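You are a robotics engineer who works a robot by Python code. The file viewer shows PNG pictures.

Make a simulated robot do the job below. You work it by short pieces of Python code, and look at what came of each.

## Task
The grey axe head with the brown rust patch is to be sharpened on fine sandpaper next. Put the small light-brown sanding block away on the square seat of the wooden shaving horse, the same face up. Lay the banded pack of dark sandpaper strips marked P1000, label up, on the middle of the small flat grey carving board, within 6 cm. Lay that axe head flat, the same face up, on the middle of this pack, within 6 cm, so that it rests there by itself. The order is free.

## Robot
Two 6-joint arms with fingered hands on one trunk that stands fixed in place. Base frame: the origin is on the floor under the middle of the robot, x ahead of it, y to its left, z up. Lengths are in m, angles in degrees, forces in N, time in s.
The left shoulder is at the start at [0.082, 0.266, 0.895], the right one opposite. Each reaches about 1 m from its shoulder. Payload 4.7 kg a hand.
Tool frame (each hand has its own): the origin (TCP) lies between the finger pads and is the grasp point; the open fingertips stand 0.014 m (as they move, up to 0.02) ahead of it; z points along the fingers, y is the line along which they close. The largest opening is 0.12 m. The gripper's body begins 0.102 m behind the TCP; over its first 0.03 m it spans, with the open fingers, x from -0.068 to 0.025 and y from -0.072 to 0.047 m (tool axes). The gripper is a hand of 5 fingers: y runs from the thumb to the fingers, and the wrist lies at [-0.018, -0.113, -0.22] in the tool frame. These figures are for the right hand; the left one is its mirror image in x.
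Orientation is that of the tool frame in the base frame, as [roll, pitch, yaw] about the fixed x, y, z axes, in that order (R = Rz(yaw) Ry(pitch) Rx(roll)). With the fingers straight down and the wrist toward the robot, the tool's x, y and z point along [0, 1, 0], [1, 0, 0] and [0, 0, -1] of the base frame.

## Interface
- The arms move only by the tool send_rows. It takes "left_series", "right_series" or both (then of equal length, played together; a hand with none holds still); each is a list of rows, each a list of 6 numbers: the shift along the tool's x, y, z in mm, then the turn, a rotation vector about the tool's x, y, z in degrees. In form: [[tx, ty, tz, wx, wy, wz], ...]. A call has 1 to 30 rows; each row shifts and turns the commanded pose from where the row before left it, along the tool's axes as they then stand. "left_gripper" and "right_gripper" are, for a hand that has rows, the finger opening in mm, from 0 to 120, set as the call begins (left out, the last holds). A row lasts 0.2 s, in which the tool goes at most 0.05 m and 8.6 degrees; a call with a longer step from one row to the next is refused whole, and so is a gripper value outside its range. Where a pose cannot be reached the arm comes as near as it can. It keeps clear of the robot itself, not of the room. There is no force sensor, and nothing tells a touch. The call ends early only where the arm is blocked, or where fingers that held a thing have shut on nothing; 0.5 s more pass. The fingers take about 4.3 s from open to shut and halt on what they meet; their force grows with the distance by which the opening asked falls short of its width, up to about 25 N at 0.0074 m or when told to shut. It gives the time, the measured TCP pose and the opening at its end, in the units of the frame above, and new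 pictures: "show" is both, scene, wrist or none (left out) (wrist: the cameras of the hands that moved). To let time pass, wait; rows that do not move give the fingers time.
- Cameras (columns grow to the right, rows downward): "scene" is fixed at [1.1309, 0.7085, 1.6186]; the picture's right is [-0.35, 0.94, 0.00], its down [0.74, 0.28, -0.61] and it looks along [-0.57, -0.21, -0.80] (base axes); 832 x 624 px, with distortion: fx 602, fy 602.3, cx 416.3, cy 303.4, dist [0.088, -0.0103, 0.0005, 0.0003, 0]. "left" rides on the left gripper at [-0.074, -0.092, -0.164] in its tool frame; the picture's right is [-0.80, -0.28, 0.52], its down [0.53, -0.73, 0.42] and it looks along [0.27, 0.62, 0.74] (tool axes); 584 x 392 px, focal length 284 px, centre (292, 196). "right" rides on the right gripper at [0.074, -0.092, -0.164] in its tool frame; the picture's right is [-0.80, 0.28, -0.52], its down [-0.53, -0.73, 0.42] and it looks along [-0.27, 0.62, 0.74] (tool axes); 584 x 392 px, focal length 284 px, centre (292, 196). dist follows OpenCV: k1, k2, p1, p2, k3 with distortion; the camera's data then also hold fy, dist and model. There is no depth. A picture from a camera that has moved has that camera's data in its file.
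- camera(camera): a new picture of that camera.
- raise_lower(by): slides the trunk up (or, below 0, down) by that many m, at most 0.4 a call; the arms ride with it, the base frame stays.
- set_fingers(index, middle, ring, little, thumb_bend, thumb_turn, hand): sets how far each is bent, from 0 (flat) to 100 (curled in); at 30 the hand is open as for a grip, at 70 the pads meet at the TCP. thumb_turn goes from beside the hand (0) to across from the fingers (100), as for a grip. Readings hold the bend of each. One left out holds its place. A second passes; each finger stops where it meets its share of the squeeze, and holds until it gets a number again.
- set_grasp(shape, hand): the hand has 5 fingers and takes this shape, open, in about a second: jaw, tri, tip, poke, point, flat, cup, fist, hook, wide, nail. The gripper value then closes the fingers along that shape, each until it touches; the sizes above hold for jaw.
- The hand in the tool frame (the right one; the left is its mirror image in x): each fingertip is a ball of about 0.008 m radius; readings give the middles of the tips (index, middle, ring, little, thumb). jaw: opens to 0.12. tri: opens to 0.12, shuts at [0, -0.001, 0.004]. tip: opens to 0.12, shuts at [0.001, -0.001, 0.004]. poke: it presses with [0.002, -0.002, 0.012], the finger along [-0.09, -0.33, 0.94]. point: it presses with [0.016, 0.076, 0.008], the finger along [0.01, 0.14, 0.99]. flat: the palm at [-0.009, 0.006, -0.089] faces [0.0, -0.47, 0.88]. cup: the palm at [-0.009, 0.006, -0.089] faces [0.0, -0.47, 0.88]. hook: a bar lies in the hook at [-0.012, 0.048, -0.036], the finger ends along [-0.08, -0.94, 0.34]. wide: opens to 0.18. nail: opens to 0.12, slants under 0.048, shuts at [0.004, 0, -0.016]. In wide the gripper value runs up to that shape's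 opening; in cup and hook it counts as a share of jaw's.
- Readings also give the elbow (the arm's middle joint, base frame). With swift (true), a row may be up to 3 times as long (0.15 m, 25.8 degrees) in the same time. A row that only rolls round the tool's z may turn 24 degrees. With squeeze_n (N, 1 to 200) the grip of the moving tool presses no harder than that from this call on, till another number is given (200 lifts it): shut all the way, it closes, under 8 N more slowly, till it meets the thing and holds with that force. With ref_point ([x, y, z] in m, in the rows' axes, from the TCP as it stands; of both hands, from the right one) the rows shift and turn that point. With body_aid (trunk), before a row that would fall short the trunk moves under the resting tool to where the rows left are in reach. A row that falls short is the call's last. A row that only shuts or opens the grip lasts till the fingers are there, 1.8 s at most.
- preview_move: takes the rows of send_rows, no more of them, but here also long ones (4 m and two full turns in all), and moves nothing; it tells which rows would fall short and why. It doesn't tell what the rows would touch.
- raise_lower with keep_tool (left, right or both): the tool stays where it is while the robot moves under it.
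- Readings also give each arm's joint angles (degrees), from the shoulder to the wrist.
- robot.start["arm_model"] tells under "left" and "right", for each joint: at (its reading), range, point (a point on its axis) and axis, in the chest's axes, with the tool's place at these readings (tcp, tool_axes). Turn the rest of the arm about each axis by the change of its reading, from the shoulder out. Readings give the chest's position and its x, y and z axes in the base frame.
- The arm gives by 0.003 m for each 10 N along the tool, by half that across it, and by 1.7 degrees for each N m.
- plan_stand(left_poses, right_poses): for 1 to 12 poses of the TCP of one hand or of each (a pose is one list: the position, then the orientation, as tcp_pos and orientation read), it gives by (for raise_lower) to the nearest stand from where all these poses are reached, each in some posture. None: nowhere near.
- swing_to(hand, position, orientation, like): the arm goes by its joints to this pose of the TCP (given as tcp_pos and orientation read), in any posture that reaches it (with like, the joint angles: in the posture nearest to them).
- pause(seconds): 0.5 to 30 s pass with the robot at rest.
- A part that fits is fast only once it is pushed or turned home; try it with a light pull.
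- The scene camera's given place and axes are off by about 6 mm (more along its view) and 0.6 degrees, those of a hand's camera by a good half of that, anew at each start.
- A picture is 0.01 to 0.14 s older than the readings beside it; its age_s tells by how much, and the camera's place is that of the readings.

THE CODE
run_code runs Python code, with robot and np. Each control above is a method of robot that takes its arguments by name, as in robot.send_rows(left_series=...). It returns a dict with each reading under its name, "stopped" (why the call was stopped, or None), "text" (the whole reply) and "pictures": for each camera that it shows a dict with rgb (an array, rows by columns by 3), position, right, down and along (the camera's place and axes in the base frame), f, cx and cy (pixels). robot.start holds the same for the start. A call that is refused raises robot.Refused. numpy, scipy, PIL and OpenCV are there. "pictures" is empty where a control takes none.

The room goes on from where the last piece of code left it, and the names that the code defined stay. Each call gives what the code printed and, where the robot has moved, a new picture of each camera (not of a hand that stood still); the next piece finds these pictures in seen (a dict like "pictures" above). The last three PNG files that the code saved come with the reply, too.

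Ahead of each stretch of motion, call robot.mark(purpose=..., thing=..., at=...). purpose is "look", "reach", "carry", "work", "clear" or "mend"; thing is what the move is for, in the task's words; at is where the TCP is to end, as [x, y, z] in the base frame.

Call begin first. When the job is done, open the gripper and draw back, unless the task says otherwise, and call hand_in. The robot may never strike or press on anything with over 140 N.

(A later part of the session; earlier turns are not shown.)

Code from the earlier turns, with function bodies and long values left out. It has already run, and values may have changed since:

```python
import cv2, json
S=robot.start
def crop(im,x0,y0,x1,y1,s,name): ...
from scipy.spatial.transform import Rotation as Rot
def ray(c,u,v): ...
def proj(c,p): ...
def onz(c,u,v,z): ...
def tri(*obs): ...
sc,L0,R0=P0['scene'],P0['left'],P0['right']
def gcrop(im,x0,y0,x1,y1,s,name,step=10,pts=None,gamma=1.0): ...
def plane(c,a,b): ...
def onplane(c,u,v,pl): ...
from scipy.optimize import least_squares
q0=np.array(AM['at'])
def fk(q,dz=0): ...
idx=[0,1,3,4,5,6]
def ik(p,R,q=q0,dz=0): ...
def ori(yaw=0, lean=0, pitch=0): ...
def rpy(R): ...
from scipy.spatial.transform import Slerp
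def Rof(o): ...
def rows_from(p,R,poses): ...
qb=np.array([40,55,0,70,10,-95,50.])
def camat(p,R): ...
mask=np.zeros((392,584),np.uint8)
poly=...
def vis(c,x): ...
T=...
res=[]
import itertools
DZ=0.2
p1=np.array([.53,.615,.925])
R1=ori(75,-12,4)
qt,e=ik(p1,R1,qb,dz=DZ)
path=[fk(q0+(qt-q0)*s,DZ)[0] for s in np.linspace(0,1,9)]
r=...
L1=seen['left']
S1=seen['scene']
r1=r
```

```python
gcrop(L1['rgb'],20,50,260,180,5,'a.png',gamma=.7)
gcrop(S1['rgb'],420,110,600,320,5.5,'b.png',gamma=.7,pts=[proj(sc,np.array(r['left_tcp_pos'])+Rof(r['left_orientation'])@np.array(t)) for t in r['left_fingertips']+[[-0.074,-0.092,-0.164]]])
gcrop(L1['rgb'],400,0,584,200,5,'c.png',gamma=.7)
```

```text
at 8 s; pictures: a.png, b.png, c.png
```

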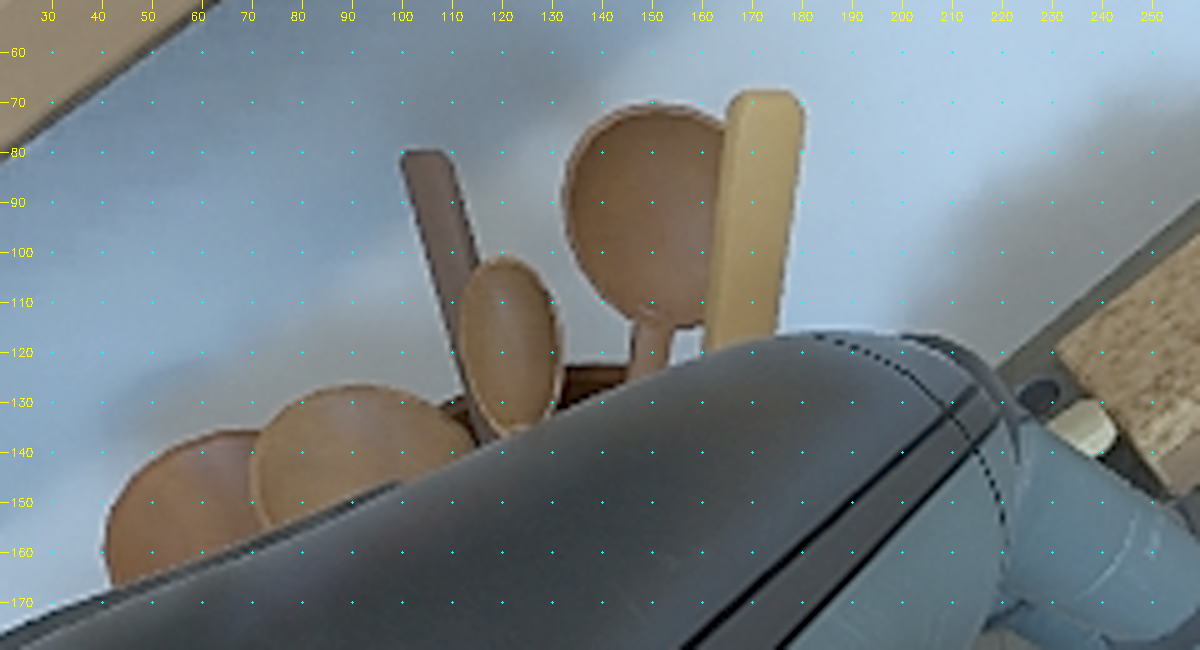

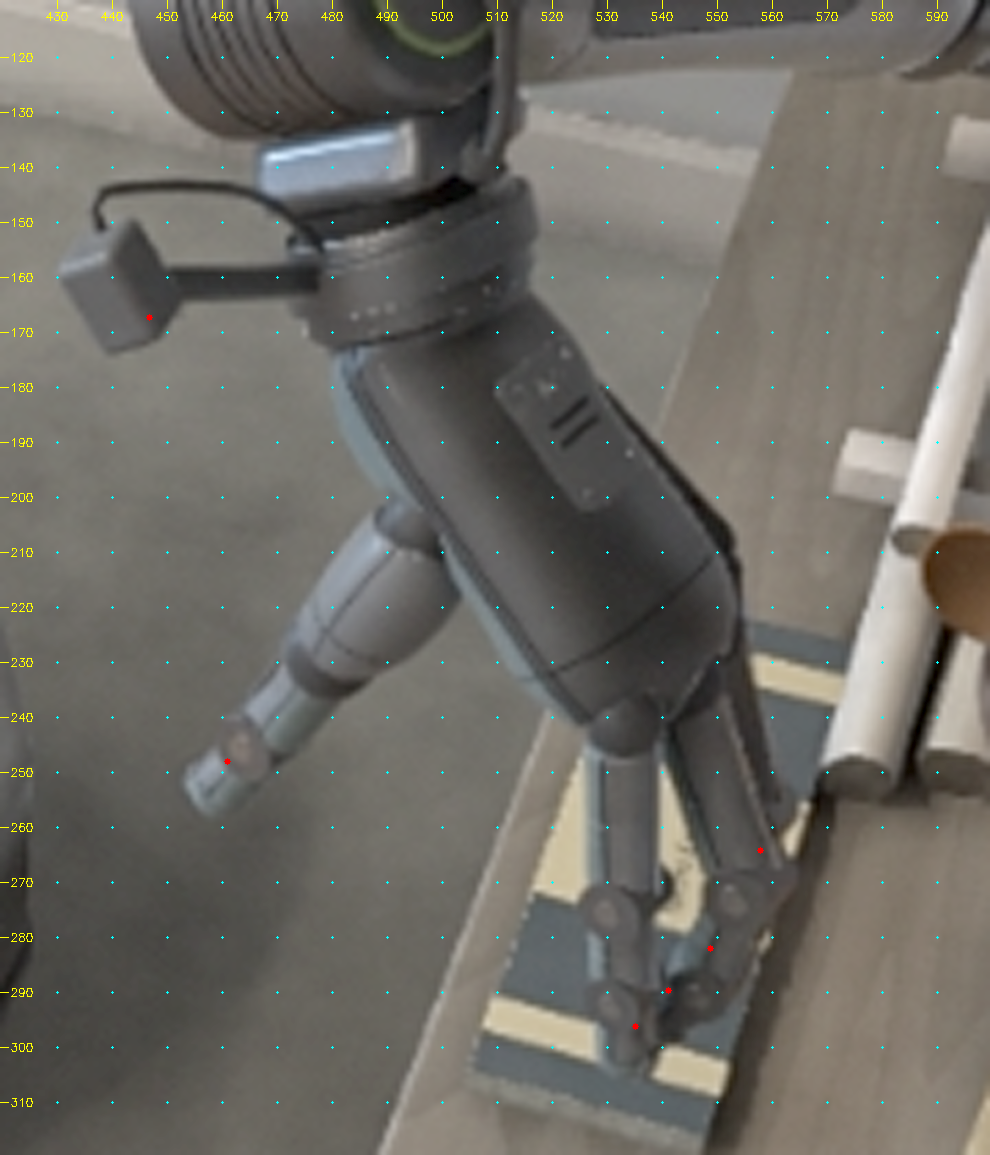

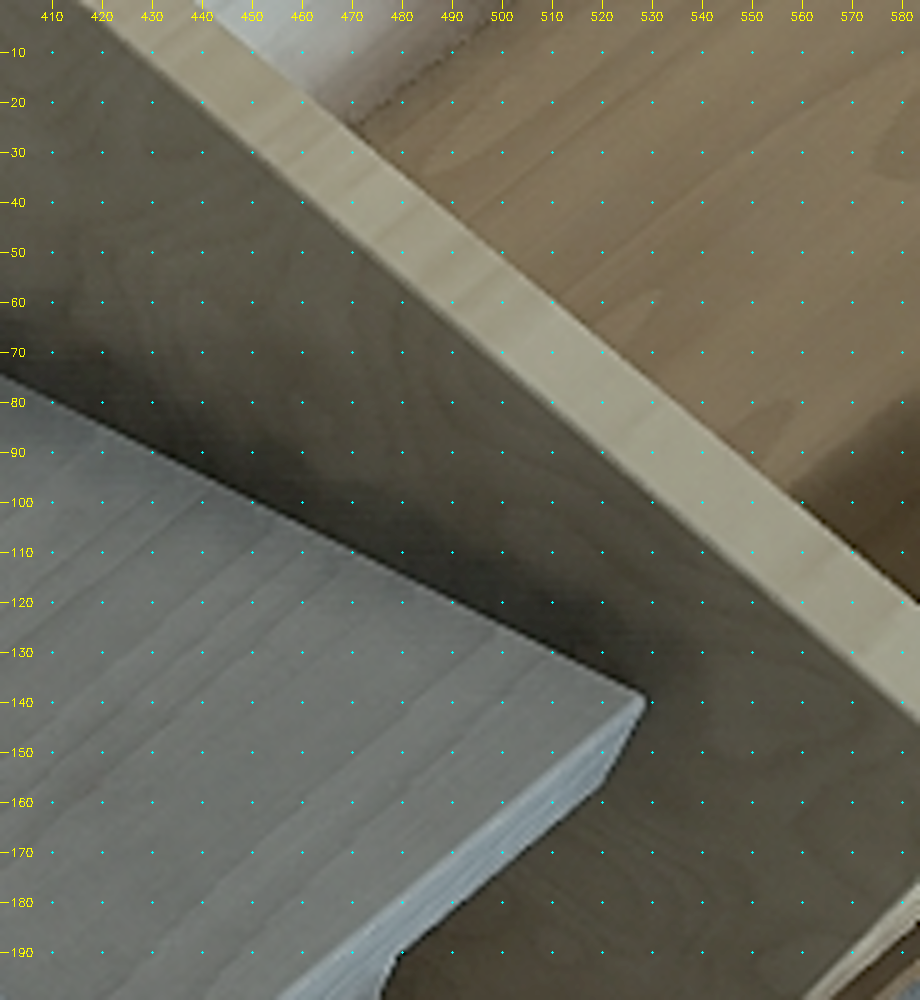

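```python
def tips(r,h='left'): return [np.array(r[h+'_tcp_pos'])+Rof(r[h+'_orientation'])@np.array(t) for t in r[h+'_fingertips']]
gcrop(L1['rgb'],220,150,380,392,4.5,'a.png',gamma=.7,pts=[proj(L1,t) for t in tips(r1)])
print([proj(L1,t) for t in tips(r1)])
gcrop(sc['rgb'],400,120,490,195,10,'b.png',gamma=.6,pts=[proj(sc,t) for t in tips(S)])
gcrop(sc['rgb'],0,110,170,235,7,'c.png',gamma=.6,pts=[proj(sc,t) for t in tips(S,'right')])
print([proj(sc,t) for t in tips(S)],[proj(sc,t) for t in tips(S,'right')],[proj(sc,t) for t in tips(r1)])
```

```text
[array([280.6659, 184.2104]), array([262.6618, 196.8018]), array([242.1371, 205.7315]), array([207.7764, 208.1251]), array([331.8738, 365.0614])]
[array([418.6777, 162.3947]), array([431.8134, 165.9186]), array([444.8734, 167.9469]), array([458.6897, 156.5068]), array([454.2647, 107.945 ])] [array([ 74.4456, 211.074 ]), array([ 61.229 , 207.6662]), array([ 44.8652, 200.8076]), array([ 23.5634, 182.2149]), array([139.5862, 143.3056])] [array([535.0712, 296.1033]), array([541.0044, 289.6036]), array([548.6174, 281.8983]), array([557.7164, 264.0654]), array([460.8657, 247.9626])]
at 8 s; pictures: a.png, b.png, c.png
```

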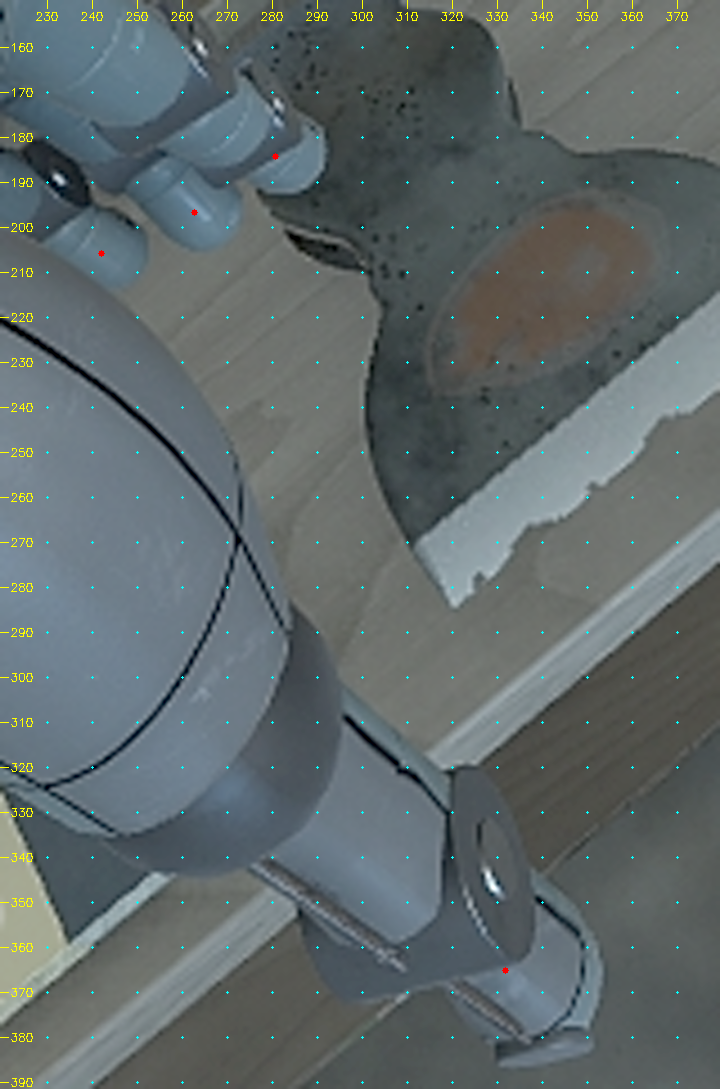

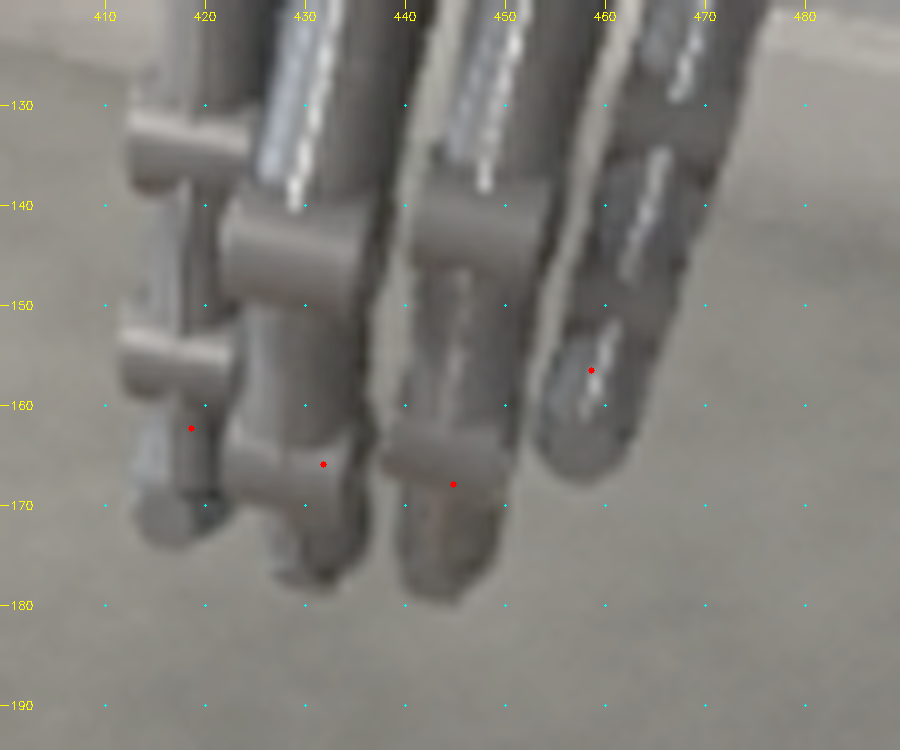

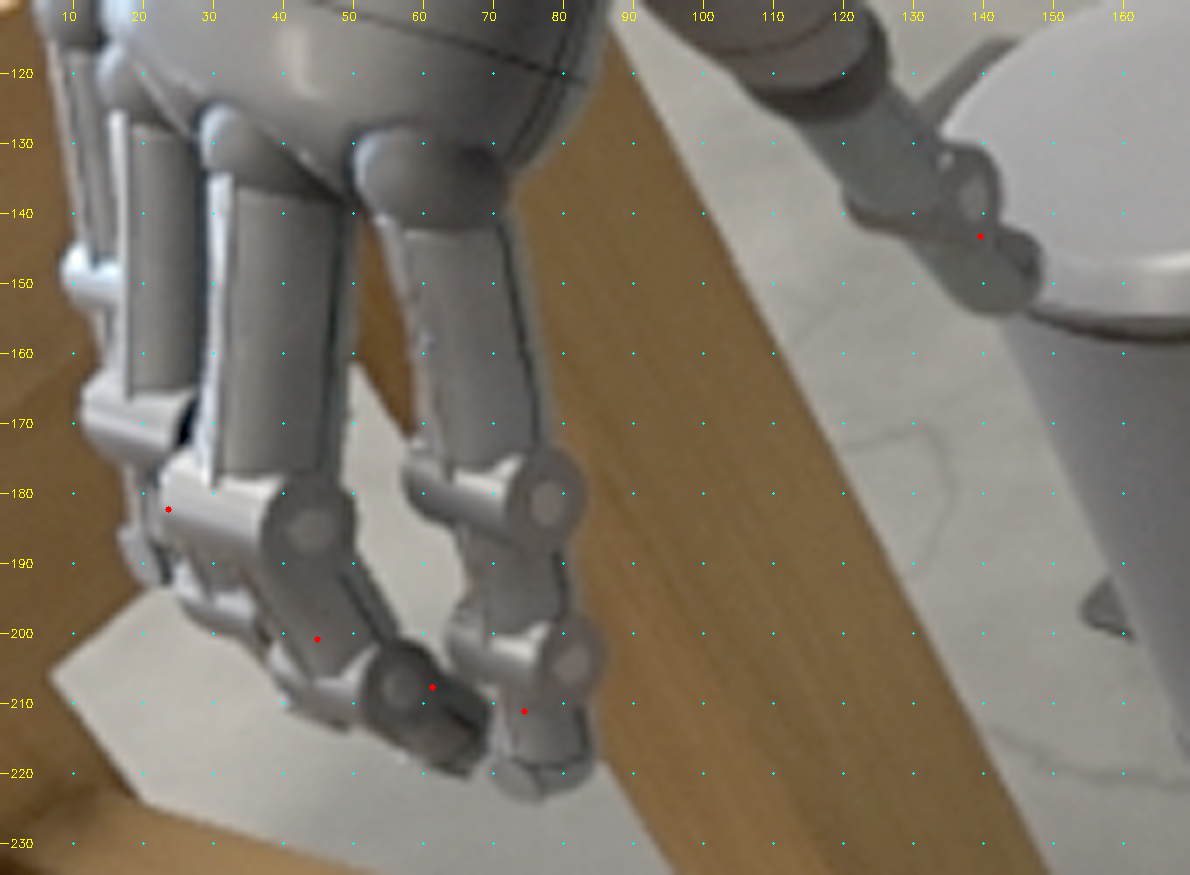

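```python
CAMS={'sc':(sc,None),'L0':(L0,S),'L1':(L1,r1)}
def adj(c,x,kind):
    # x: 3 shifts (m) and 3 turns (rad), in the camera's own axes
    A=np.array([c['right'],c['down'],c['along']]).T
    U,_,Vt=np.linalg.svd(A);A=U@Vt
    d=dict(c);d['position']=c['position']+A@x[:3];B=A@Rot.from_rotvec(x[3:]).as_matrix()
    d['right'],d['down'],d['along']=B.T
    return d
F={'hole':dict(sc=(689,393),L0=(163,340.5),L1=(227.5,128.7)),
'bd++':dict(sc=(708.3,501.5),L1=(289.3,64.5)),'bd+-':dict(sc=(610,472),L1=(335.5,91)),'bd+-b':dict(sc=(607.3,477.3),L1=(338,100)),'bd--':dict(sc=(624.3,359),L0=(198.5,335.3)),
'bl++':dict(sc=(671.8,451),L1=(283,77.3)),'bl+-':dict(sc=(626.5,436.5),L1=(304.3,92.7)),'bl-+':dict(sc=(679.8,386.5),L1=(230.3,119.3),L0=(158.8,328.5)),'bl--':dict(sc=(636.5,373.5),L1=(246.7,136.5),L0=(183,316)),'bl+-b':dict(sc=(621.7,443),L1=(309,107)),
'ax+':dict(sc=(477.8,393),L1=(411,209.3),L0=(270,229.5)),'ax-':dict(sc=(501,327),L1=(320.5,285)),'axb+':dict(sc=(489.3,393),L1=(399,198.7)),'axb-':dict(sc=(511,328.6),L1=(311.5,270.8)),'rust':dict(sc=(514,369.5),L1=(350,209)),
'lb-+':dict(sc=(567,255.2),L1=(163.2,337)),'lb+-':dict(sc=(516.5,271.5),L1=(234.5,358.5),L0=(312,368)),'lb++':dict(sc=(558.3,283.2),L0=(270,383.5)),
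'tb+-':dict(sc=(431,479),L1=(528.5,139)),'tb++':dict(sc=(697,580),L1=(334,42)),'spoontip':dict(sc=(598,324),L1=(239,135)),
'stick':dict(sc=(633,287.5),L1=(173,68.5)),'spb1':dict(sc=(703,314),L1=(152,93)),'spb1root':dict(sc=(697,307),L1=(150,113),L0=(116,373))}
KN=[('sc',t,uv) for t,uv in zip(tips(S)[:4],[(417.3,168.3),(431.2,172.5),(444,174.3),(458,162.7)])]
tr=tips(S,'right');KN+=[('sc',tr[0],(76.8,215.8)),('sc',tr[1],(62.5,212.7)),('sc',tr[4],(141.5,148))]
t1=tips(r1);KN+=[('sc',t1[0],(533.3,300.8)),('sc',t1[4],(457.6,253.3))]
KN+=[('L1',t1[0],(282.3,183.3)),('L1',t1[1],(264,195.7)),('L1',t1[2],(243,204.5)),('L1',t1[4],(335,365))]
SAMEZ=[('bd++','bd+-'),('bd+-','bd--'),('hole','bd--'),('bl++','bl+-'),('bl+-','bl--'),('bl--','bl-+'),('tb+-','tb++'),('bd+-b','tb++'),('lb-+','lb+-'),('lb++','lb+-')]
def bundle(verbose=True):
    global XS,XL,PTS
    names=list(F)
    X0=np.concatenate([np.zeros(12)]+[tri(*[(CAMS[k][0],*uv) for k,uv in F[n].items()])[0] for n in names])
    def f(X):
        C={k:adj(v[0],X[:6] if v[1] is None else X[6:12],k) for k,v in CAMS.items()}
        res=[X[:3]/np.array([.004,.004,.007]),X[3:6]/np.radians(.45),X[6:9]/.0025,X[9:12]/np.radians(.28)]
        P={n:X[12+3*i:15+3*i] for i,n in enumerate(names)}
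        for n in names:
            for k,uv in F[n].items(): res.append((proj(C[k],P[n])-uv)/0.7)
        for k,p,uv in KN: res.append((proj(C[k],p)-uv)/1.2)
        res.append(np.array([(P[a][2]-P[b][2])/.001 for a,b in SAMEZ]))
        return np.concatenate(res)
    s=least_squares(f,X0,loss='soft_l1',f_scale=1.5)
    XS,XL=s.x[:6],s.x[6:12];PTS={n:s.x[12+3*i:15+3*i] for i,n in enumerate(names)}
    print('scene',XS[:3],np.degrees(XS[3:]),'left',XL[:3],np.degrees(XL[3:]),'rms',np.sqrt((s.fun**2).mean()))
    cov=np.linalg.inv(s.jac.T@s.jac);sd=np.sqrt(np.diag(cov))
    if verbose:
        for i,n in enumerate(names): print(n,PTS[n],sd[12+3*i:15+3*i])
bundle()
SC=adj(sc,XS,0);A0=adj(L0,XL,0);A1=adj(L1,XL,0)
print('seat',tri((SC,301,274),(A0,535,192)),tri((SC,410,307),(A0,397,266)),tri((SC,343,442),(A0,333,156)),tri((SC,219,397),(A0,424,94)))
```

```text
scene [-0.0015 -0.0058 -0.0075] [ 0.0227  0.2064 -0.1091] left [-0.0014  0.0012  0.0016] [ 0.0998 -0.0808 -0.0014] rms 0.5869408684298885
hole [0.553  0.9375 0.8012] [0.0012 0.0015 0.0018]
bd++ [0.714  0.9758 0.8002] [0.0014 0.0016 0.0018]
bd+- [0.7208 0.8478 0.8003] [0.0012 0.0014 0.0017]
bd+-b [0.7208 0.8489 0.78  ] [0.0012 0.0013 0.0017]
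bd-- [0.5254 0.8383 0.8008] [0.0013 0.0014 0.0017]
bl++ [0.6739 0.9164 0.8287] [0.0012 0.0014 0.0016]
bl+- [0.6746 0.856  0.8287] [0.0011 0.0013 0.0016]
bl-+ [0.5658 0.9159 0.8288] [0.0012 0.0015 0.0017]
bl-- [0.566  0.8545 0.8289] [0.0012 0.0013 0.0016]
bl+-b [0.6726 0.8557 0.8015] [0.0012 0.0014 0.0019]
ax+ [0.6589 0.6362 0.783 ] [0.0009 0.0009 0.0018]
ax- [0.5217 0.6355 0.7811] [0.0009 0.001  0.0026]
axb+ [0.6567 0.6528 0.7894] [0.0009 0.001  0.0019]
axb- [0.5236 0.6528 0.7877] [0.0009 0.001  0.0025]
rust [0.6054 0.6788 0.7963] [0.0009 0.001  0.002 ]
lb-+ [0.3299 0.7059 0.7917] [0.0016 0.0012 0.0021]
lb+- [0.3999 0.6297 0.7916] [0.001  0.0009 0.0019]
lb++ [0.4021 0.7062 0.7923] [0.0011 0.0013 0.002 ]
tb+- [0.8144 0.6133 0.7793] [0.0011 0.001  0.0016]
tb++ [0.8134 0.9754 0.7797] [0.0014 0.0017 0.0016]
spoontip [0.5555 0.7765 0.9056] [0.0009 0.0012 0.0015]
stick [0.5446 0.8009 0.9882] [0.0009 0.0012 0.0012]
spb1 [0.506  0.9069 0.9335] [0.0014 0.0016 0.0017]
spb1root [0.4853 0.9018 0.9182] [0.0012 0.0014 0.0015]
seat (array([0.4975, 0.2288, 0.7245]), [0.002, 0.002]) (array([0.4954, 0.457 , 0.7213]), [0.001, 0.001]) (array([0.7865, 0.4565, 0.7233]), [0.001, 0.001]) (array([0.786 , 0.2283, 0.7244]), [0.0002, 0.0002])
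at 8 s; pictures: none, as the robot has not moved
```

```python
print(tri((SC,633,287.5),(A1,173,68.5)))
pl=plane(A1,(173,68.5),(167.5,118))
print('stick via L0',onplane(A0,130,326,pl),onplane(A0,149,357,pl),'via sc',onplane(SC,650,292,pl))
q=np.array(r1['left_joint angles']);a,b,pts=fk(q,DZ);print(a,pts)
gcrop(S1['rgb'],400,0,680,200,4.5,'a.png',gamma=.7,pts=[proj(SC,p) for p in pts])
for p in pts: print(proj(SC,p),'mm/px',(p-SC['position'])@SC['along']/602*1000)
gcrop(L0['rgb'],70,300,230,392,8,'b.png',gamma=.6)
gcrop(sc['rgb'],575,195,765,345,6.5,'c.png',gamma=.5)
```

```text
(array([0.5445, 0.8009, 0.9884]), [0.0002, 0.0002])
stick via L0 [0.5185 0.8126 0.958 ] [0.4807 0.824  0.9168] via sc [0.3119 0.869  0.7354]
[0.525  0.6123 0.9297] [[0.0689 0.1913 1.0926]
 [0.0757 0.2666 1.0936]
 [0.093  0.3922 1.0756]
 [0.1642 0.6824 1.0433]
 [0.2639 0.6534 1.0772]
 [0.437  0.5346 1.1486]
 [0.454  0.5611 1.1035]]
[357.1935 -27.3353] mm/px 1.8918055610952975
[393.6725 -18.6821] mm/px 1.8576251668601778
[455.6149   9.0928] mm/px 1.8209287159587888
[606.6559  80.2973] mm/px 1.6944050084067785
[581.2534  92.0489] mm/px 1.5656526074128958
[477.7758  98.2966] mm/px 1.3496084147908332
[489.5894 138.5511] mm/px 1.383768812383365
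at 8 s; pictures: a.png, b.png, c.png
```

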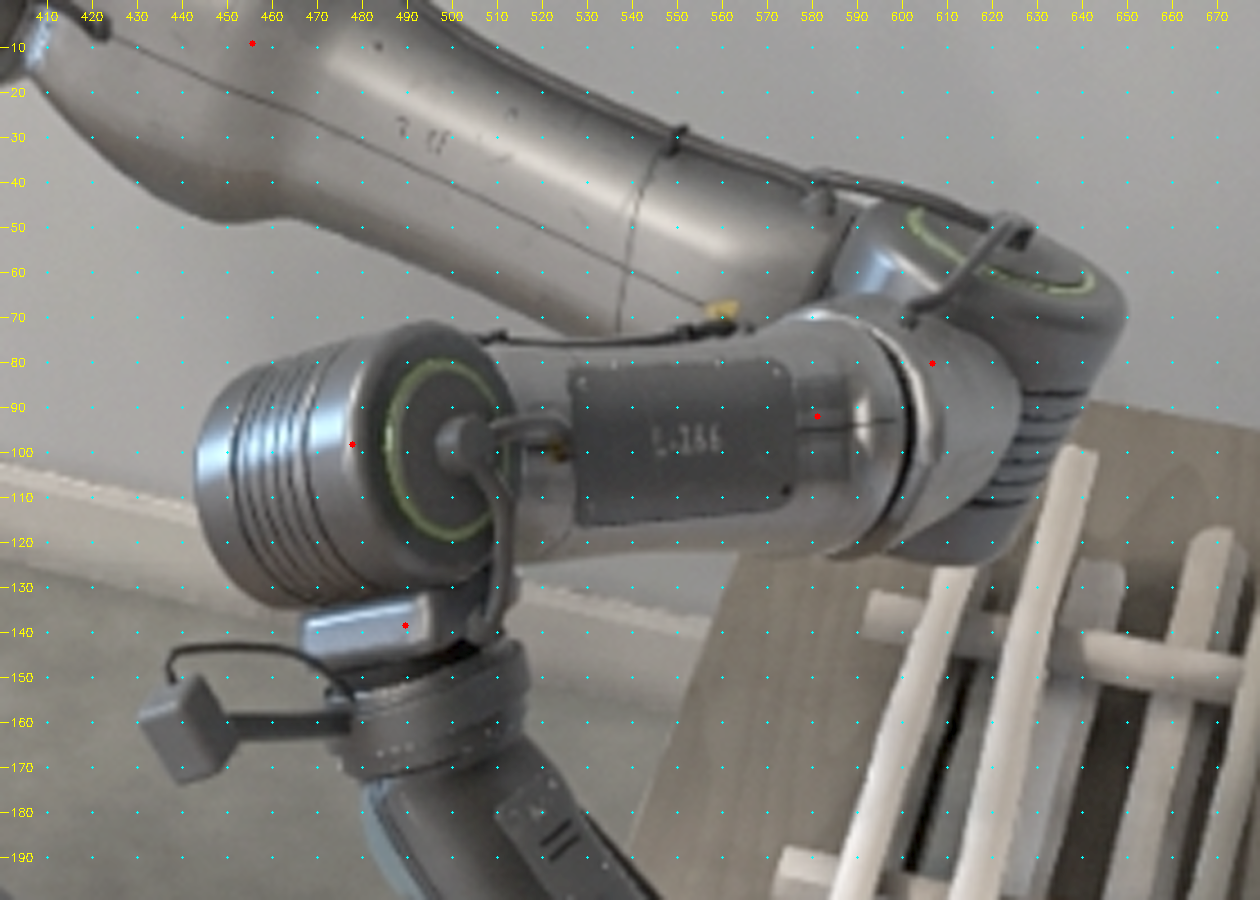

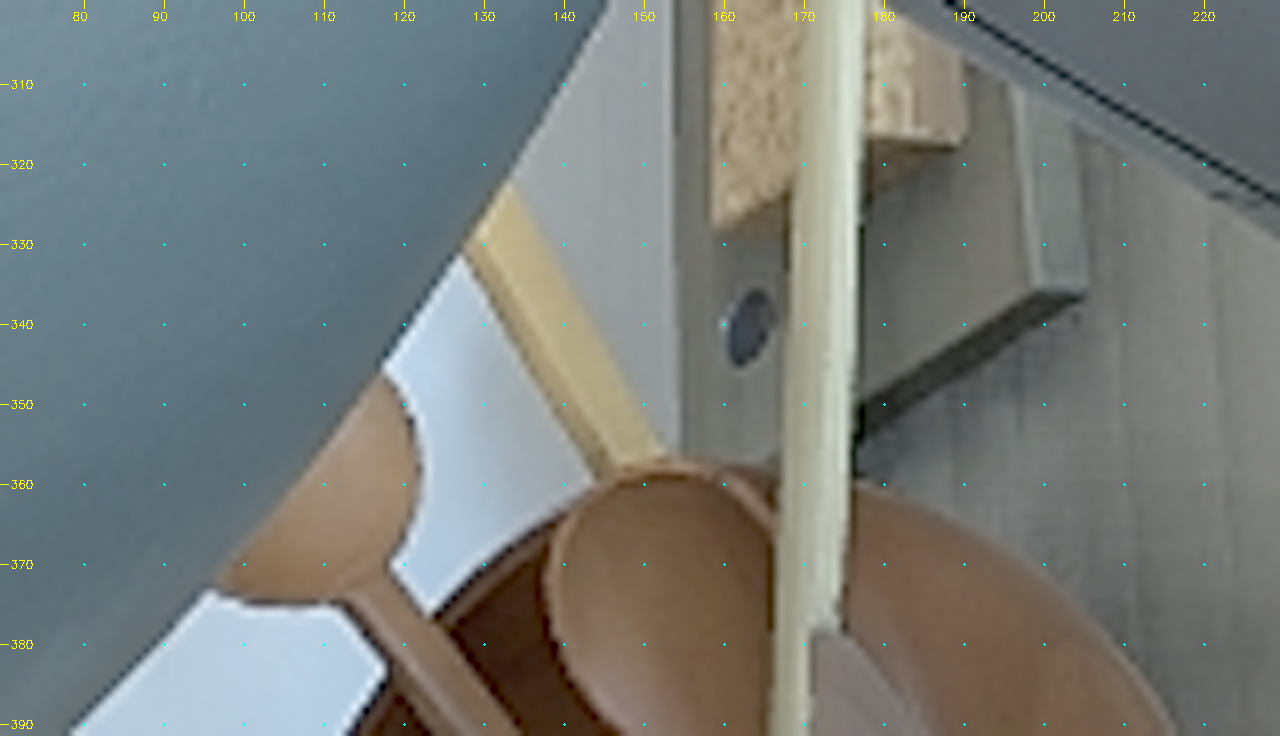

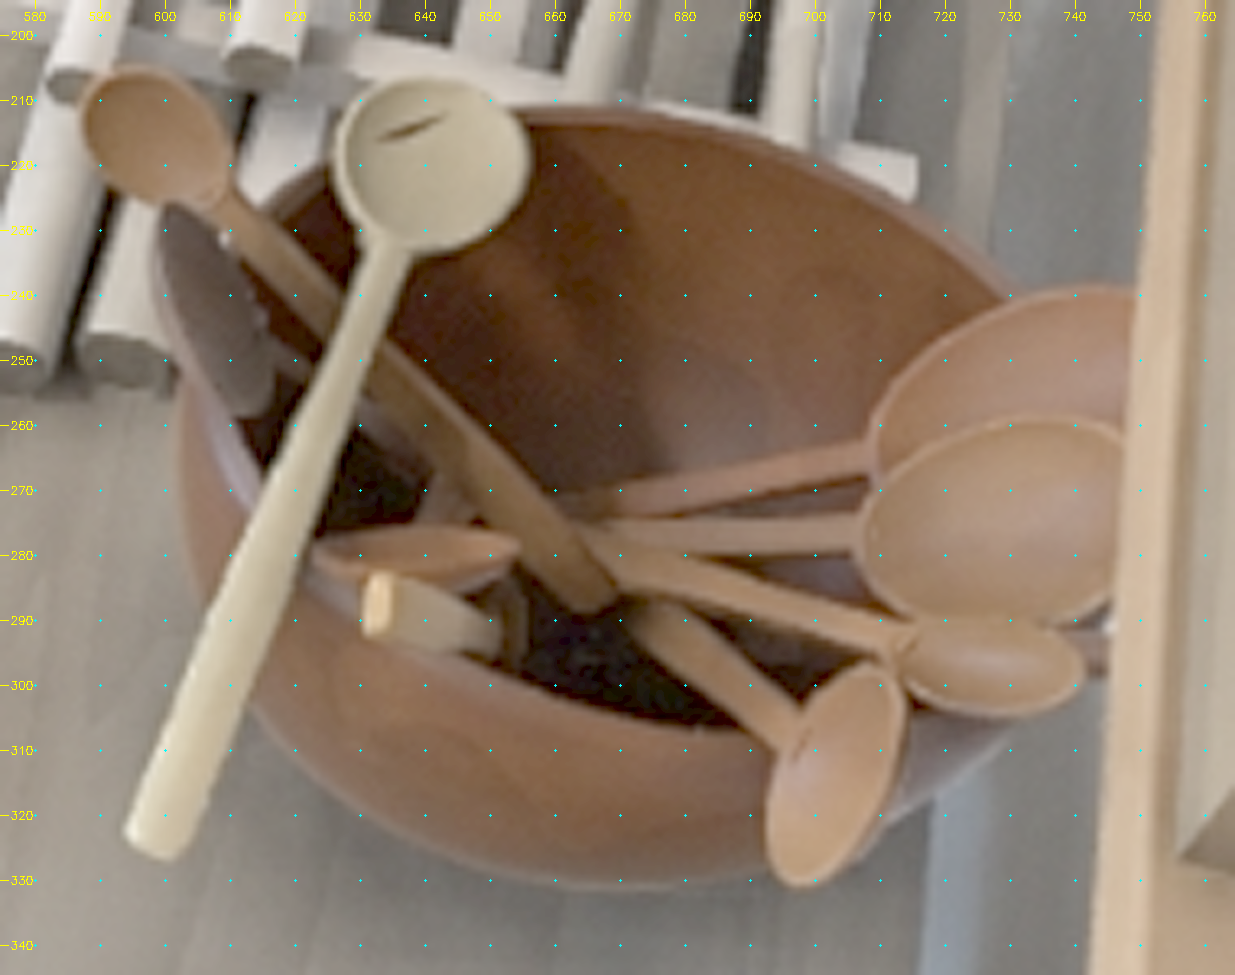

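```python
pT=np.array(r1['left_tcp_pos']);RT=Rof(r1['left_orientation'])
def intool(c,u,v,x): return (RT.T@(onplane(c,u,v,(pT+RT[:,0]*x,RT[:,0]))-pT)).round(3)
for n,uv,x in [('iMCP',(533,241),-.012),('iPIP',(531,276),-.016),('iDIP',(532,294),-.014),('mPIP',(553,275),.005),('mDIP',(547,291.5),.006),('thbase',(495,205),-.005),('thmid',(486,218),0),('thIP',(463.5,245.5),-.007),('ring',(497,157),.018),('cam',(440,161),-.078),('palm1',(482,185),-.01),('palm2',(510,228),-.01),('back1',(520,168),.03),('back2',(552,207),.04)]:
    print(n,intool(SC,*uv,x))
rim=[(611,232),(620,222),(655,211),(680,212),(705,221),(728,238),(606,255),(612,270),(625,285),(650,300),(680,308),(720,311)]
for z in (.885,.897):
    Q=np.array([onz(SC,*uv,z)[:2] for uv in rim]+[onz(A0,*uv,z)[:2] for uv in [(112,392),(125,376),(140,364),(165,358)]])
    s=least_squares(lambda c:np.linalg.norm(Q-c[:2],axis=1)-c[2],[.4,.86,.1]);print(z,s.x,s.fun.round(3))
print('dark spoon',tri((SC,615,257),(A0,172,378)),'sp2',tri((SC,639,280),(A0,154,372)))
print('small spoon',[onz(SC,598,215,z) for z in (.91,.93,.95)])
print('lying spoon',[onplane(SC,*uv,plane(A0,(174,297),(169,390))) for uv in [(598,324),(635,233),(641,219)]])
print('tray',[onplane(SC,*uv,plane(A1,(20,82),(64,50))) for uv in [(754,185),(742,350),(732,620)]])
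print('box',[onplane(SC,*uv,plane(A1,(415,0),(584,144))) for uv in [(386,480),(500,504),(610,528)]])
print('pack',[onz(SC,*uv,0.792) for uv in [(536.5,217),(577,227),(548,316),(505,303.5)]])
print('dowel',tri((SC,576,251),(A1,149,338)),tri((SC,594,250),(A1,136,324)))
```

```text
iMCP [-0.012  0.034 -0.093]
iPIP [-0.016  0.052 -0.042]
iDIP [-0.014  0.064 -0.012]
mPIP [ 0.005  0.076 -0.046]
mDIP [ 0.006  0.078 -0.014]
thbase [-0.005 -0.038 -0.11 ]
thmid [ 0.    -0.046 -0.079]
thIP [-0.007 -0.064 -0.019]
ring [ 0.018 -0.066 -0.164]
cam [-0.078 -0.102 -0.179]
palm1 [-0.01  -0.064 -0.132]
palm2 [-0.01  -0.004 -0.092]
back1 [ 0.03  -0.033 -0.159]
back2 [ 0.04   0.028 -0.122]
0.885 [0.3694 0.8777 0.1147] [ 0.003  0.004  0.003  0.003 -0.002 -0.01   0.001 -0.002 -0.006 -0.013
 -0.019 -0.011  0.018  0.014  0.01   0.007]
0.897 [0.3772 0.8691 0.1086] [ 0.001  0.001  0.001  0.002 -0.001 -0.005  0.001 -0.001 -0.002 -0.006
 -0.009  0.001  0.008  0.004  0.002  0.005]
dark spoon (array([0.4344, 0.7737, 0.9213]), [0.0032, 0.0032]) sp2 (array([0.4579, 0.8178, 0.9131]), [0.0007, 0.0007])
small spoon [array([0.3353, 0.7347, 0.91  ]), array([0.3575, 0.7339, 0.93  ]), array([0.3797, 0.7331, 0.95  ])]
lying spoon [array([0.5583, 0.7762, 0.9092]), array([0.355 , 0.7981, 0.909 ]), array([0.3189, 0.8023, 0.9087])]
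tray [array([0.3097, 0.9296, 1.0125]), array([0.6174, 0.9305, 1.0115]), array([0.9222, 0.933 , 1.0101])]
box [array([0.837 , 0.5526, 0.7737]), array([0.8367, 0.7153, 0.8418]), array([0.8364, 0.8421, 0.895 ])]
pack [array([0.2514, 0.6291, 0.792 ]), array([0.2508, 0.708 , 0.792 ]), array([0.4784, 0.7053, 0.792 ]), array([0.4785, 0.6295, 0.792 ])]
dowel (array([0.3099, 0.7191, 0.7889]), [0.0, 0.0]) (array([0.2957, 0.7495, 0.7878]), [0.0008, 0.0008])
at 8 s; pictures: none, as the robot has not moved
```

```python
def seg(a,b,r,step=.008):
    a,b=np.array(a,float),np.array(b,float);n=max(2,int(np.linalg.norm(b-a)/step)+1)
    return [np.r_[a+(b-a)*s,r] for s in np.linspace(0,1,n)]
def handmodel(w):
    h=w/2;k=.06-h;M={}
    M['index']=seg([-.012,.034,-.093],[-.009,.052-.3*k,-.042],.011)+seg([-.009,.052-.3*k,-.042],[-.007,h+.008,.004],.0085)
    for n,x,dz in (('middle',.013,0),('ring',.034,-.004),('little',.054,-.02)):
        M[n]=seg([x,.038,-.093],[x,.076-.55*k,-.046+dz/2],.011)+seg([x,.076-.55*k,-.046+dz/2],[x,h+.018,-.014+dz],.0095)+seg([x,h+.018,-.014+dz],[x,h+.008,.0045+dz],.008)
    M['thumb']=seg([-.005,-.038,-.11],[0,-.048+.3*k,-.07],.017)+seg([0,-.048+.3*k,-.07],[0,-h-.006,-.019],.011)+seg([0,-h-.006,-.019],[0,-h-.0095,.003],.009)
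    M['palm']=sum([seg([x0,-.05,-.143],[x1,-.02,-.125],.02)+seg([x1,-.02,-.125],[x1,.025,-.102],.02) for x0,x1 in ((.002,-.005),(.02,.02),(.042,.048))],[])
    M['wring']=[np.array([.018,-.068,-.162,.034]),np.array([.018,-.085,-.183,.036])]
    M['cam']=[np.array([-.078,-.10,-.175,.022])]+seg([-.078,-.1,-.175],[0,-.07,-.165],.008)
    return {k:np.array(v) for k,v in M.items()}
OB={'stick':seg([.5425,.8015,.986],[.48,.824,.917],.008),'lying':seg([.553,.7765,.907],[.35,.798,.908],.007)+[np.array([.319,.802,.908,.024])],
'spb1':[np.array([.506,.907,.9335,.029])],'spb2':[np.array([.458,.818,.913,.025])],'dark':seg([.425,.775,.917],[.38,.757,.91],.014),'small':seg([.335,.7347,.91],[.37,.733,.94],.018),
'bowl':[np.array([.377+rr*np.cos(a),.869+rr*np.sin(a),z,.006]) for a in np.linspace(0,6.283,90) for rr,z in ((.108,.893),(.108,.87),(.10,.845),(.085,.82),(.06,.79))],
'tray':sum([seg([.08,y,z],[1.1,y,z],.002,.005) for y,z in ((.929,1.013),(.929,1.035),(.95,1.013),(.97,1.013),(.99,1.013),(.945,1.08),(.96,1.13))],[]),
'box':sum([seg([.84,.553,.772-d],[.84,.842,.893-d],.003)+seg([.84,.842,.893-d],[.84,.93,.893-d],.003) for d in (0,.02,.04,.06,.08)],[]),
'dowel':seg([.30,.719,.792],[.1,.719,.792],.012)}
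OB={k:np.array(v) for k,v in OB.items()}
def boxpts(c,size,R=np.eye(3)):
    out=[]
    for ax in range(3):
        for s1 in (-1,1):
            for s2 in (-1,1):
                a=np.zeros(3);o=[i for i in range(3) if i!=ax];a[o[0]]=s1*size[o[0]]/2;a[o[1]]=s2*size[o[1]]/2;b=a.copy();a[ax]=-size[ax]/2;b[ax]=size[ax]/2
                out+=seg(np.array(c)+R@a,np.array(c)+R@b,0)
    return np.array(out)
def totool(P,p,R): return np.c_[(P[:,:3]-p)@R,P[:,3]]
def clearance(p,R,q,w,held=None,skip=()):
    M=handmodel(w)
    if held is not None: M['held']=held
    W={k:np.c_[v[:,:3]@R.T+p,v[:,3]] for k,v in M.items()}
    a,b,pts=fk(q,DZ);pts=pts+(p-a)
    fa=pts[5]-pts[4];ha=pts[6]-pts[5];ax=np.cross(fa,ha);ax/=np.linalg.norm(ax)
    W['wrist']=np.array(seg(pts[5]-ax*.02,pts[5]+ax*.02,.045));W['forearm']=np.array(seg(pts[4],pts[5],.037));W['elbow']=np.array([np.r_[pts[3],.085]])
    out=[]
    for k,v in W.items():
        for n,o in OB.items():
            if (k,n) in skip: continue
            d=np.linalg.norm(v[:,None,:3]-o[None,:,:3],axis=2)-v[:,None,3]-o[None,:,3]
            out.append((round(float(d.min()),3),k,n))
    out.sort();return out
from scipy.interpolate import PchipInterpolator
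def path(way,v=.03,wv=6.0,ease=True,n=None):
    # smooth path through the waypoints, gentle at both ends
    P=np.array([w[0] for w in way],float);Rs=Rot.from_matrix([w[1] for w in way])
    d=np.maximum(np.linalg.norm(np.diff(P,axis=0),axis=1)/v,np.degrees((Rs[:-1].inv()*Rs[1:]).magnitude())/wv)
    t=np.r_[0,np.cumsum(d)]
    N=n or int(np.ceil(t[-1]+(2 if ease else 0)))
    w=np.ones(N)
    if ease and N>=4: w[0]=w[-1]=.35;w[1]=w[-2]=.7
    s=np.minimum(np.cumsum(w)/w.sum()*t[-1],t[-1])
    return list(zip(PchipInterpolator(t,P)(s),Slerp(t,Rs)(s).as_matrix()))
def check(poses,w,q=None,held=None,skip=(),show=True):
    q=np.array(last['left_joint angles']) if q is None else q
    for p,R in poses:
        q,e=ik(p-np.array([.005,.003,-.004]),R,q,DZ)
        if show: print(p.round(3),q.round(0)[idx],'ERR %.3f'%e if e>1e-3 else '',clearance(p,R,q,w,held,skip)[:2])
    return q
last=r1;cmd=(p1.copy(),R1.copy())
def preview(poses): 
    t=robot.preview_move(left_series=rows_from(*cmd,poses))['text'];print(t);return t
def go(poses,grip=None,**kw):
    global last,cmd
    a=dict(left_series=rows_from(*cmd,poses),**kw)
    if grip is not None: a['left_gripper']=grip
    last=robot.send_rows(**a);cmd=(np.array(poses[-1][0],float),poses[-1][1])
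    print('stopped',last['stopped'],'t',last['time'],'tcp',last['left_tcp_pos'],last['left_orientation'],'cmd',cmd[0],rpy(cmd[1]).round(1),'w',last['left_width'],'q',last['left_joint angles'],'chest',last['chest position'])
    if last['stopped']: print(last['text'])
    return last
Rb=ori(90,0,0)
way=[cmd,([.625,.675,.895],ori(84,-5,0)),([.665,.77,.875],ori(90,0,0)),([.655,.855,.868],Rb),([.643,.8855,.858],Rb)]
ps=path(way);q=check(ps,.095);preview(ps)
for x in (.63,.635,.64,.645):
  for le,pi in ((0,0),(3,0),(3,-5),(5,-8)):
    print(le,pi,end=' ');check([(np.array([x,.8855,.818]),ori(90,le,pi))],.09,q)
```

```text
[0.54  0.618 0.922] [  20.   77.  116.   51. -110.   99.]  [(0.073, 'little', 'lying'), (0.074, 'ring', 'lying')]
[0.56  0.626 0.917] [  24.   71.  112.   44. -115.   94.]  [(0.055, 'elbow', 'small'), (0.064, 'ring', 'lying')]
[0.585 0.64  0.909] [  27.   67.  106.   37. -115.   88.] ERR 0.033 [(0.038, 'elbow', 'small'), (0.05, 'little', 'lying')]
[0.607 0.656 0.902] [  30.   63.  100.   30. -115.   83.] ERR 0.051 [(0.03, 'elbow', 'small'), (0.035, 'little', 'lying')]
[0.624 0.674 0.895] [  33.   60.   94.   23. -115.   79.] ERR 0.050 [(0.025, 'little', 'lying'), (0.03, 'elbow', 'small')]
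[0.639 0.695 0.889] [  37.   57.   86.   17. -115.   74.] ERR 0.010 [(0.023, 'little', 'lying'), (0.038, 'elbow', 'small')]
[0.653 0.721 0.883] [  41.   55.   77.   13. -112.   70.]  [(0.033, 'little', 'lying'), (0.044, 'elbow', 'small')]
[0.662 0.748 0.878] [  44.   55.   69.   10. -108.   68.]  [(0.048, 'palm', 'stick'), (0.049, 'little', 'stick')]
[0.665 0.776 0.874] [  46.   55.   61.    8. -104.   65.]  [(0.047, 'palm', 'stick'), (0.053, 'elbow', 'small')]
[0.663 0.804 0.872] [  47.   56.   56.    8. -100.   63.]  [(0.045, 'palm', 'stick'), (0.052, 'elbow', 'small')]
[0.659 0.832 0.87 ] [ 49.  58.  50.   8. -95.  61.]  [(0.042, 'palm', 'stick'), (0.053, 'elbow', 'small')]
[0.654 0.859 0.867] [ 50.  59.  43.   8. -90.  59.]  [(0.041, 'palm', 'tray'), (0.044, 'palm', 'stick')]
[0.647 0.877 0.861] [ 51.  59.  39.   8. -87.  58.]  [(0.034, 'palm', 'tray'), (0.042, 'palm', 'stick')]
[0.643 0.886 0.858] [ 51.  60.  37.   9. -85.  57.]  [(0.034, 'palm', 'tray'), (0.041, 'palm', 'stick')]
left hand would fall short: row 3, 4 (row 3: joint 5 at its end (1 is at the shoulder); short by 0.01 m and 2.0 degrees; another posture of the arm reaches the last pose; with body_aid the robot looks for a place from which the rows are in reach)
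left fingertips at the last pose, as now bent (base frame): [[0.65, 0.953, 0.854], [0.63, 0.953, 0.853], [0.61, 0.954, 0.858], [0.592, 0.952, 0.88], [0.643, 0.816, 0.855]]
0 0 [0.63  0.886 0.818] [ 45.  59.  41.  11. -84.  60.]  [(0.026, 'forearm', 'stick'), (0.027, 'wring', 'stick')]
3 0 [0.63  0.886 0.818] [ 49.  58.  36.   8. -84.  57.]  [(0.033, 'forearm', 'stick'), (0.033, 'palm', 'spb1')]
3 -5 [0.63  0.886 0.818] [ 45.  58.  44.   5. -85.  60.]  [(0.033, 'palm', 'spb1'), (0.036, 'palm', 'stick')]
5 -8 [0.63  0.886 0.818] [ 45.  56.  44.   0. -86.  60.]  [(0.037, 'palm', 'spb1'), (0.038, 'palm', 'stick')]
0 0 [0.635 0.886 0.818] [ 47.  59.  39.  10. -83.  59.]  [(0.029, 'forearm', 'stick'), (0.032, 'wring', 'stick')]
3 0 [0.635 0.886 0.818] [ 50.  58.  34.   7. -83.  57.]  [(0.036, 'forearm', 'stick'), (0.038, 'palm', 'spb1')]
3 -5 [0.635 0.886 0.818] [ 46.  57.  42.   4. -84.  60.]  [(0.038, 'palm', 'spb1'), (0.04, 'palm', 'stick')]
5 -8 [0.635 0.886 0.818] [ 46.  56.  42.  -0. -85.  60.]  [(0.042, 'palm', 'spb1'), (0.043, 'palm', 'stick')]
0 0 [0.64  0.886 0.818] [ 48.  58.  37.   9. -82.  59.]  [(0.032, 'forearm', 'stick'), (0.037, 'wring', 'stick')]
3 0 [0.64  0.886 0.818] [ 52.  57.  31.   5. -82.  57.]  [(0.04, 'forearm', 'stick'), (0.043, 'palm', 'spb1')]
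3 -5 [0.64  0.886 0.818] [ 47.  57.  39.   3. -83.  60.]  [(0.043, 'palm', 'spb1'), (0.044, 'forearm', 'stick')]
5 -8 [0.64  0.886 0.818] [ 47.  55.  40.  -1. -84.  60.]  [(0.047, 'palm', 'spb1'), (0.047, 'palm', 'stick')]
0 0 [0.645 0.886 0.818] [ 50.  58.  35.   8. -81.  59.]  [(0.035, 'forearm', 'stick'), (0.042, 'wring', 'stick')]
3 0 [0.645 0.886 0.818] [ 54.  57.  28.   4. -80.  56.]  [(0.044, 'forearm', 'stick'), (0.048, 'palm', 'spb1')]
3 -5 [0.645 0.886 0.818] [ 49.  56.  37.   2. -82.  59.]  [(0.048, 'forearm', 'stick'), (0.048, 'palm', 'spb1')]
5 -8 [0.645 0.886 0.818] [ 49.  55.  38.  -2. -83.  59.]  [(0.052, 'palm', 'spb1'), (0.052, 'palm', 'stick')]
at 8 s; pictures: scene
```

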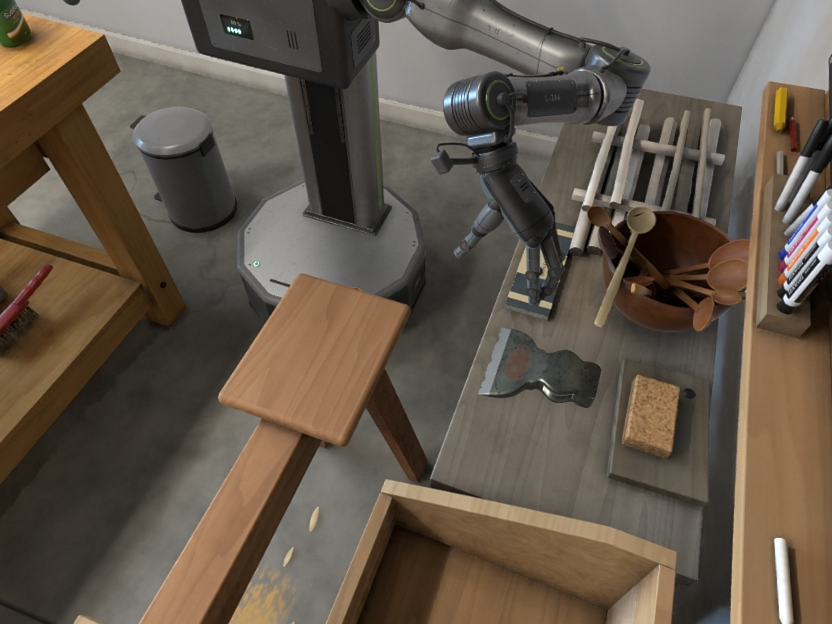

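```python
Rb=ori(90,2,0)
way=[cmd,([.64,.66,.89],ori(76,-10,3)),([.678,.77,.872],ori(85,-3,0)),([.657,.855,.866],ori(90,1,0)),([.638,.8855,.856],Rb)]
ps=path(way);q=check(ps,.095);t=preview(ps)
def minclear(poses,w,held=None,skip=()):
    q=np.array(last['left_joint angles']);m=1
    for p,R in poses:
        q,e=ik(p-np.array([.005,.003,-.004]),R,q,DZ);m=min(m,clearance(p,R,q,w,held,skip)[0][0])
    return m
if 'fall short' not in t and minclear(ps,.11)>.025:
    go(ps,grip=92)
```

```text
[0.541 0.616 0.922] [  20.   77.  116.   51. -109.   99.]  [(0.074, 'little', 'lying'), (0.075, 'ring', 'lying')]
[0.563 0.62  0.915] [  24.   72.  112.   45. -112.   94.]  [(0.06, 'elbow', 'small'), (0.067, 'little', 'lying')]
[0.592 0.629 0.906] [  27.   67.  107.   39. -113.   88.]  [(0.037, 'elbow', 'small'), (0.054, 'little', 'lying')]
[0.616 0.641 0.899] [  30.   63.  101.   34. -112.   83.]  [(0.029, 'elbow', 'small'), (0.045, 'little', 'lying')]
[0.635 0.655 0.892] [  32.   61.   96.   30. -110.   79.]  [(0.028, 'elbow', 'small'), (0.042, 'little', 'lying')]
[0.648 0.671 0.887] [  34.   59.   91.   26. -109.   76.]  [(0.03, 'elbow', 'small'), (0.042, 'little', 'lying')]
[0.661 0.695 0.882] [  37.   57.   84.   22. -108.   72.]  [(0.035, 'elbow', 'small'), (0.047, 'little', 'lying')]
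[0.671 0.724 0.877] [  40.   56.   76.   17. -105.   69.]  [(0.04, 'elbow', 'small'), (0.058, 'little', 'lying')]
[0.677 0.754 0.874] [  43.   56.   68.   14. -102.   66.]  [(0.045, 'elbow', 'small'), (0.057, 'palm', 'stick')]
[0.677 0.781 0.871] [ 45.  56.  61.  11. -99.  64.]  [(0.049, 'elbow', 'small'), (0.056, 'palm', 'stick')]
[0.672 0.809 0.869] [ 47.  57.  54.  10. -96.  62.]  [(0.051, 'palm', 'stick'), (0.052, 'elbow', 'small')]
[0.664 0.837 0.868] [ 50.  57.  47.   8. -93.  60.]  [(0.047, 'palm', 'stick'), (0.056, 'elbow', 'small')]
[0.654 0.862 0.865] [ 52.  58.  40.   7. -89.  58.]  [(0.04, 'palm', 'tray'), (0.047, 'palm', 'stick')]
[0.644 0.878 0.859] [ 52.  59.  37.   7. -87.  56.]  [(0.035, 'palm', 'tray'), (0.043, 'palm', 'stick')]
[0.638 0.886 0.856] [ 52.  59.  36.   7. -86.  56.]  [(0.034, 'palm', 'tray'), (0.041, 'palm', 'stick')]
every row is in reach
left fingertips at the last pose, as now bent (base frame): [[0.645, 0.953, 0.852], [0.625, 0.953, 0.851], [0.605, 0.954, 0.857], [0.588, 0.952, 0.88], [0.638, 0.816, 0.853]]
stopped None t 11.7 tcp [0.6383, 0.8861, 0.8563] [-179.7, -2.2, 180.0] cmd [0.638  0.8855 0.856 ] [180.  -2. 180.] w 0.0909 q [52.1, 59.5, 0.0, 36.1, 7.1, -86.0, 55.8] chest [0.0058, 0.0033, 1.0911]
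at 12 s; pictures: scene, left
```

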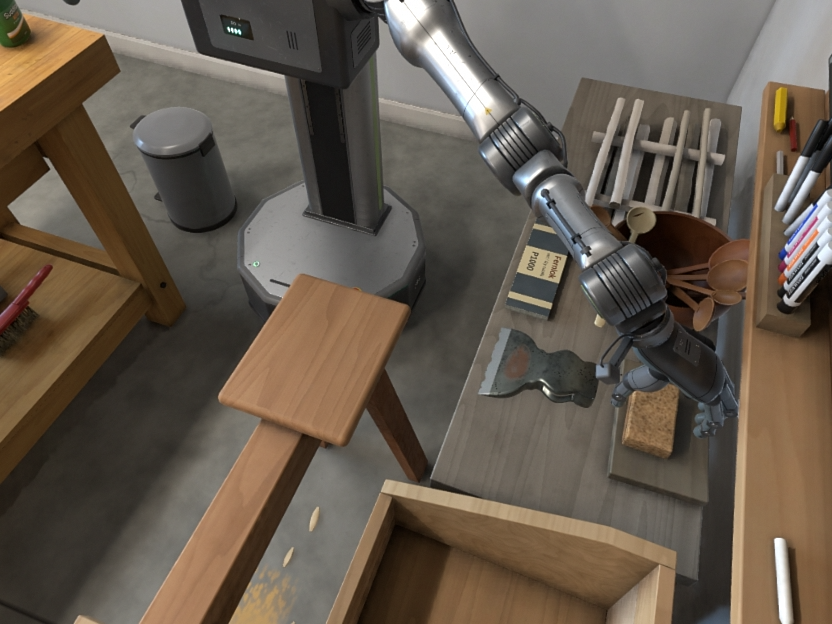

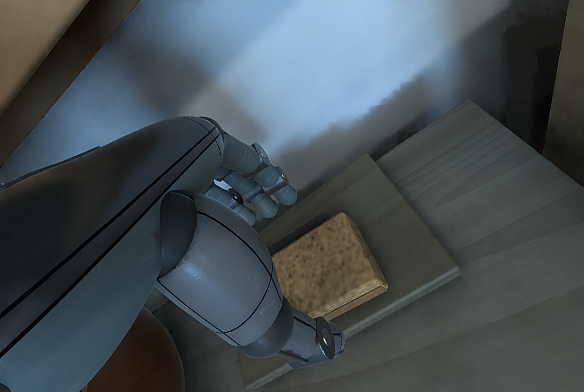

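```python
L2=seen['left'];r2=last;A2=adj(L2,XL,0)
print(last['left_fingertips'])
for n in ['bd++','bd+-','bd+-b','bd--','bl++','bl+-','bl+-b','tb++']: print(n,proj(A2,PTS[n]))
gcrop(L2['rgb'],230,90,490,392,4,'a.png',gamma=.6,pts=[proj(A2,PTS[n]) for n in PTS]+[proj(A2,t) for t in tips(last)])
gcrop(seen['scene']['rgb'],570,230,760,470,5,'b.png',gamma=.6,pts=[proj(SC,t) for t in tips(last)])
```

```text
[[-0.007, 0.0537, 0.005], [0.0131, 0.0553, 0.0052], [0.0334, 0.0554, -0.0003], [0.0507, 0.0555, -0.0172], [0.0001, -0.0558, 0.0019]]
bd++ [363.3759 152.2964]
bd+- [455.3262 268.4885]
bd+-b [458.3143 273.3339]
bd-- [242.6354 387.0815]
bl++ [339.1228 211.3843]
bl+- [374.9681 281.0766]
bl+-b [385.4518 289.5913]
tb++ [466.4847  99.1237]
at 12 s; pictures: a.png, b.png
```

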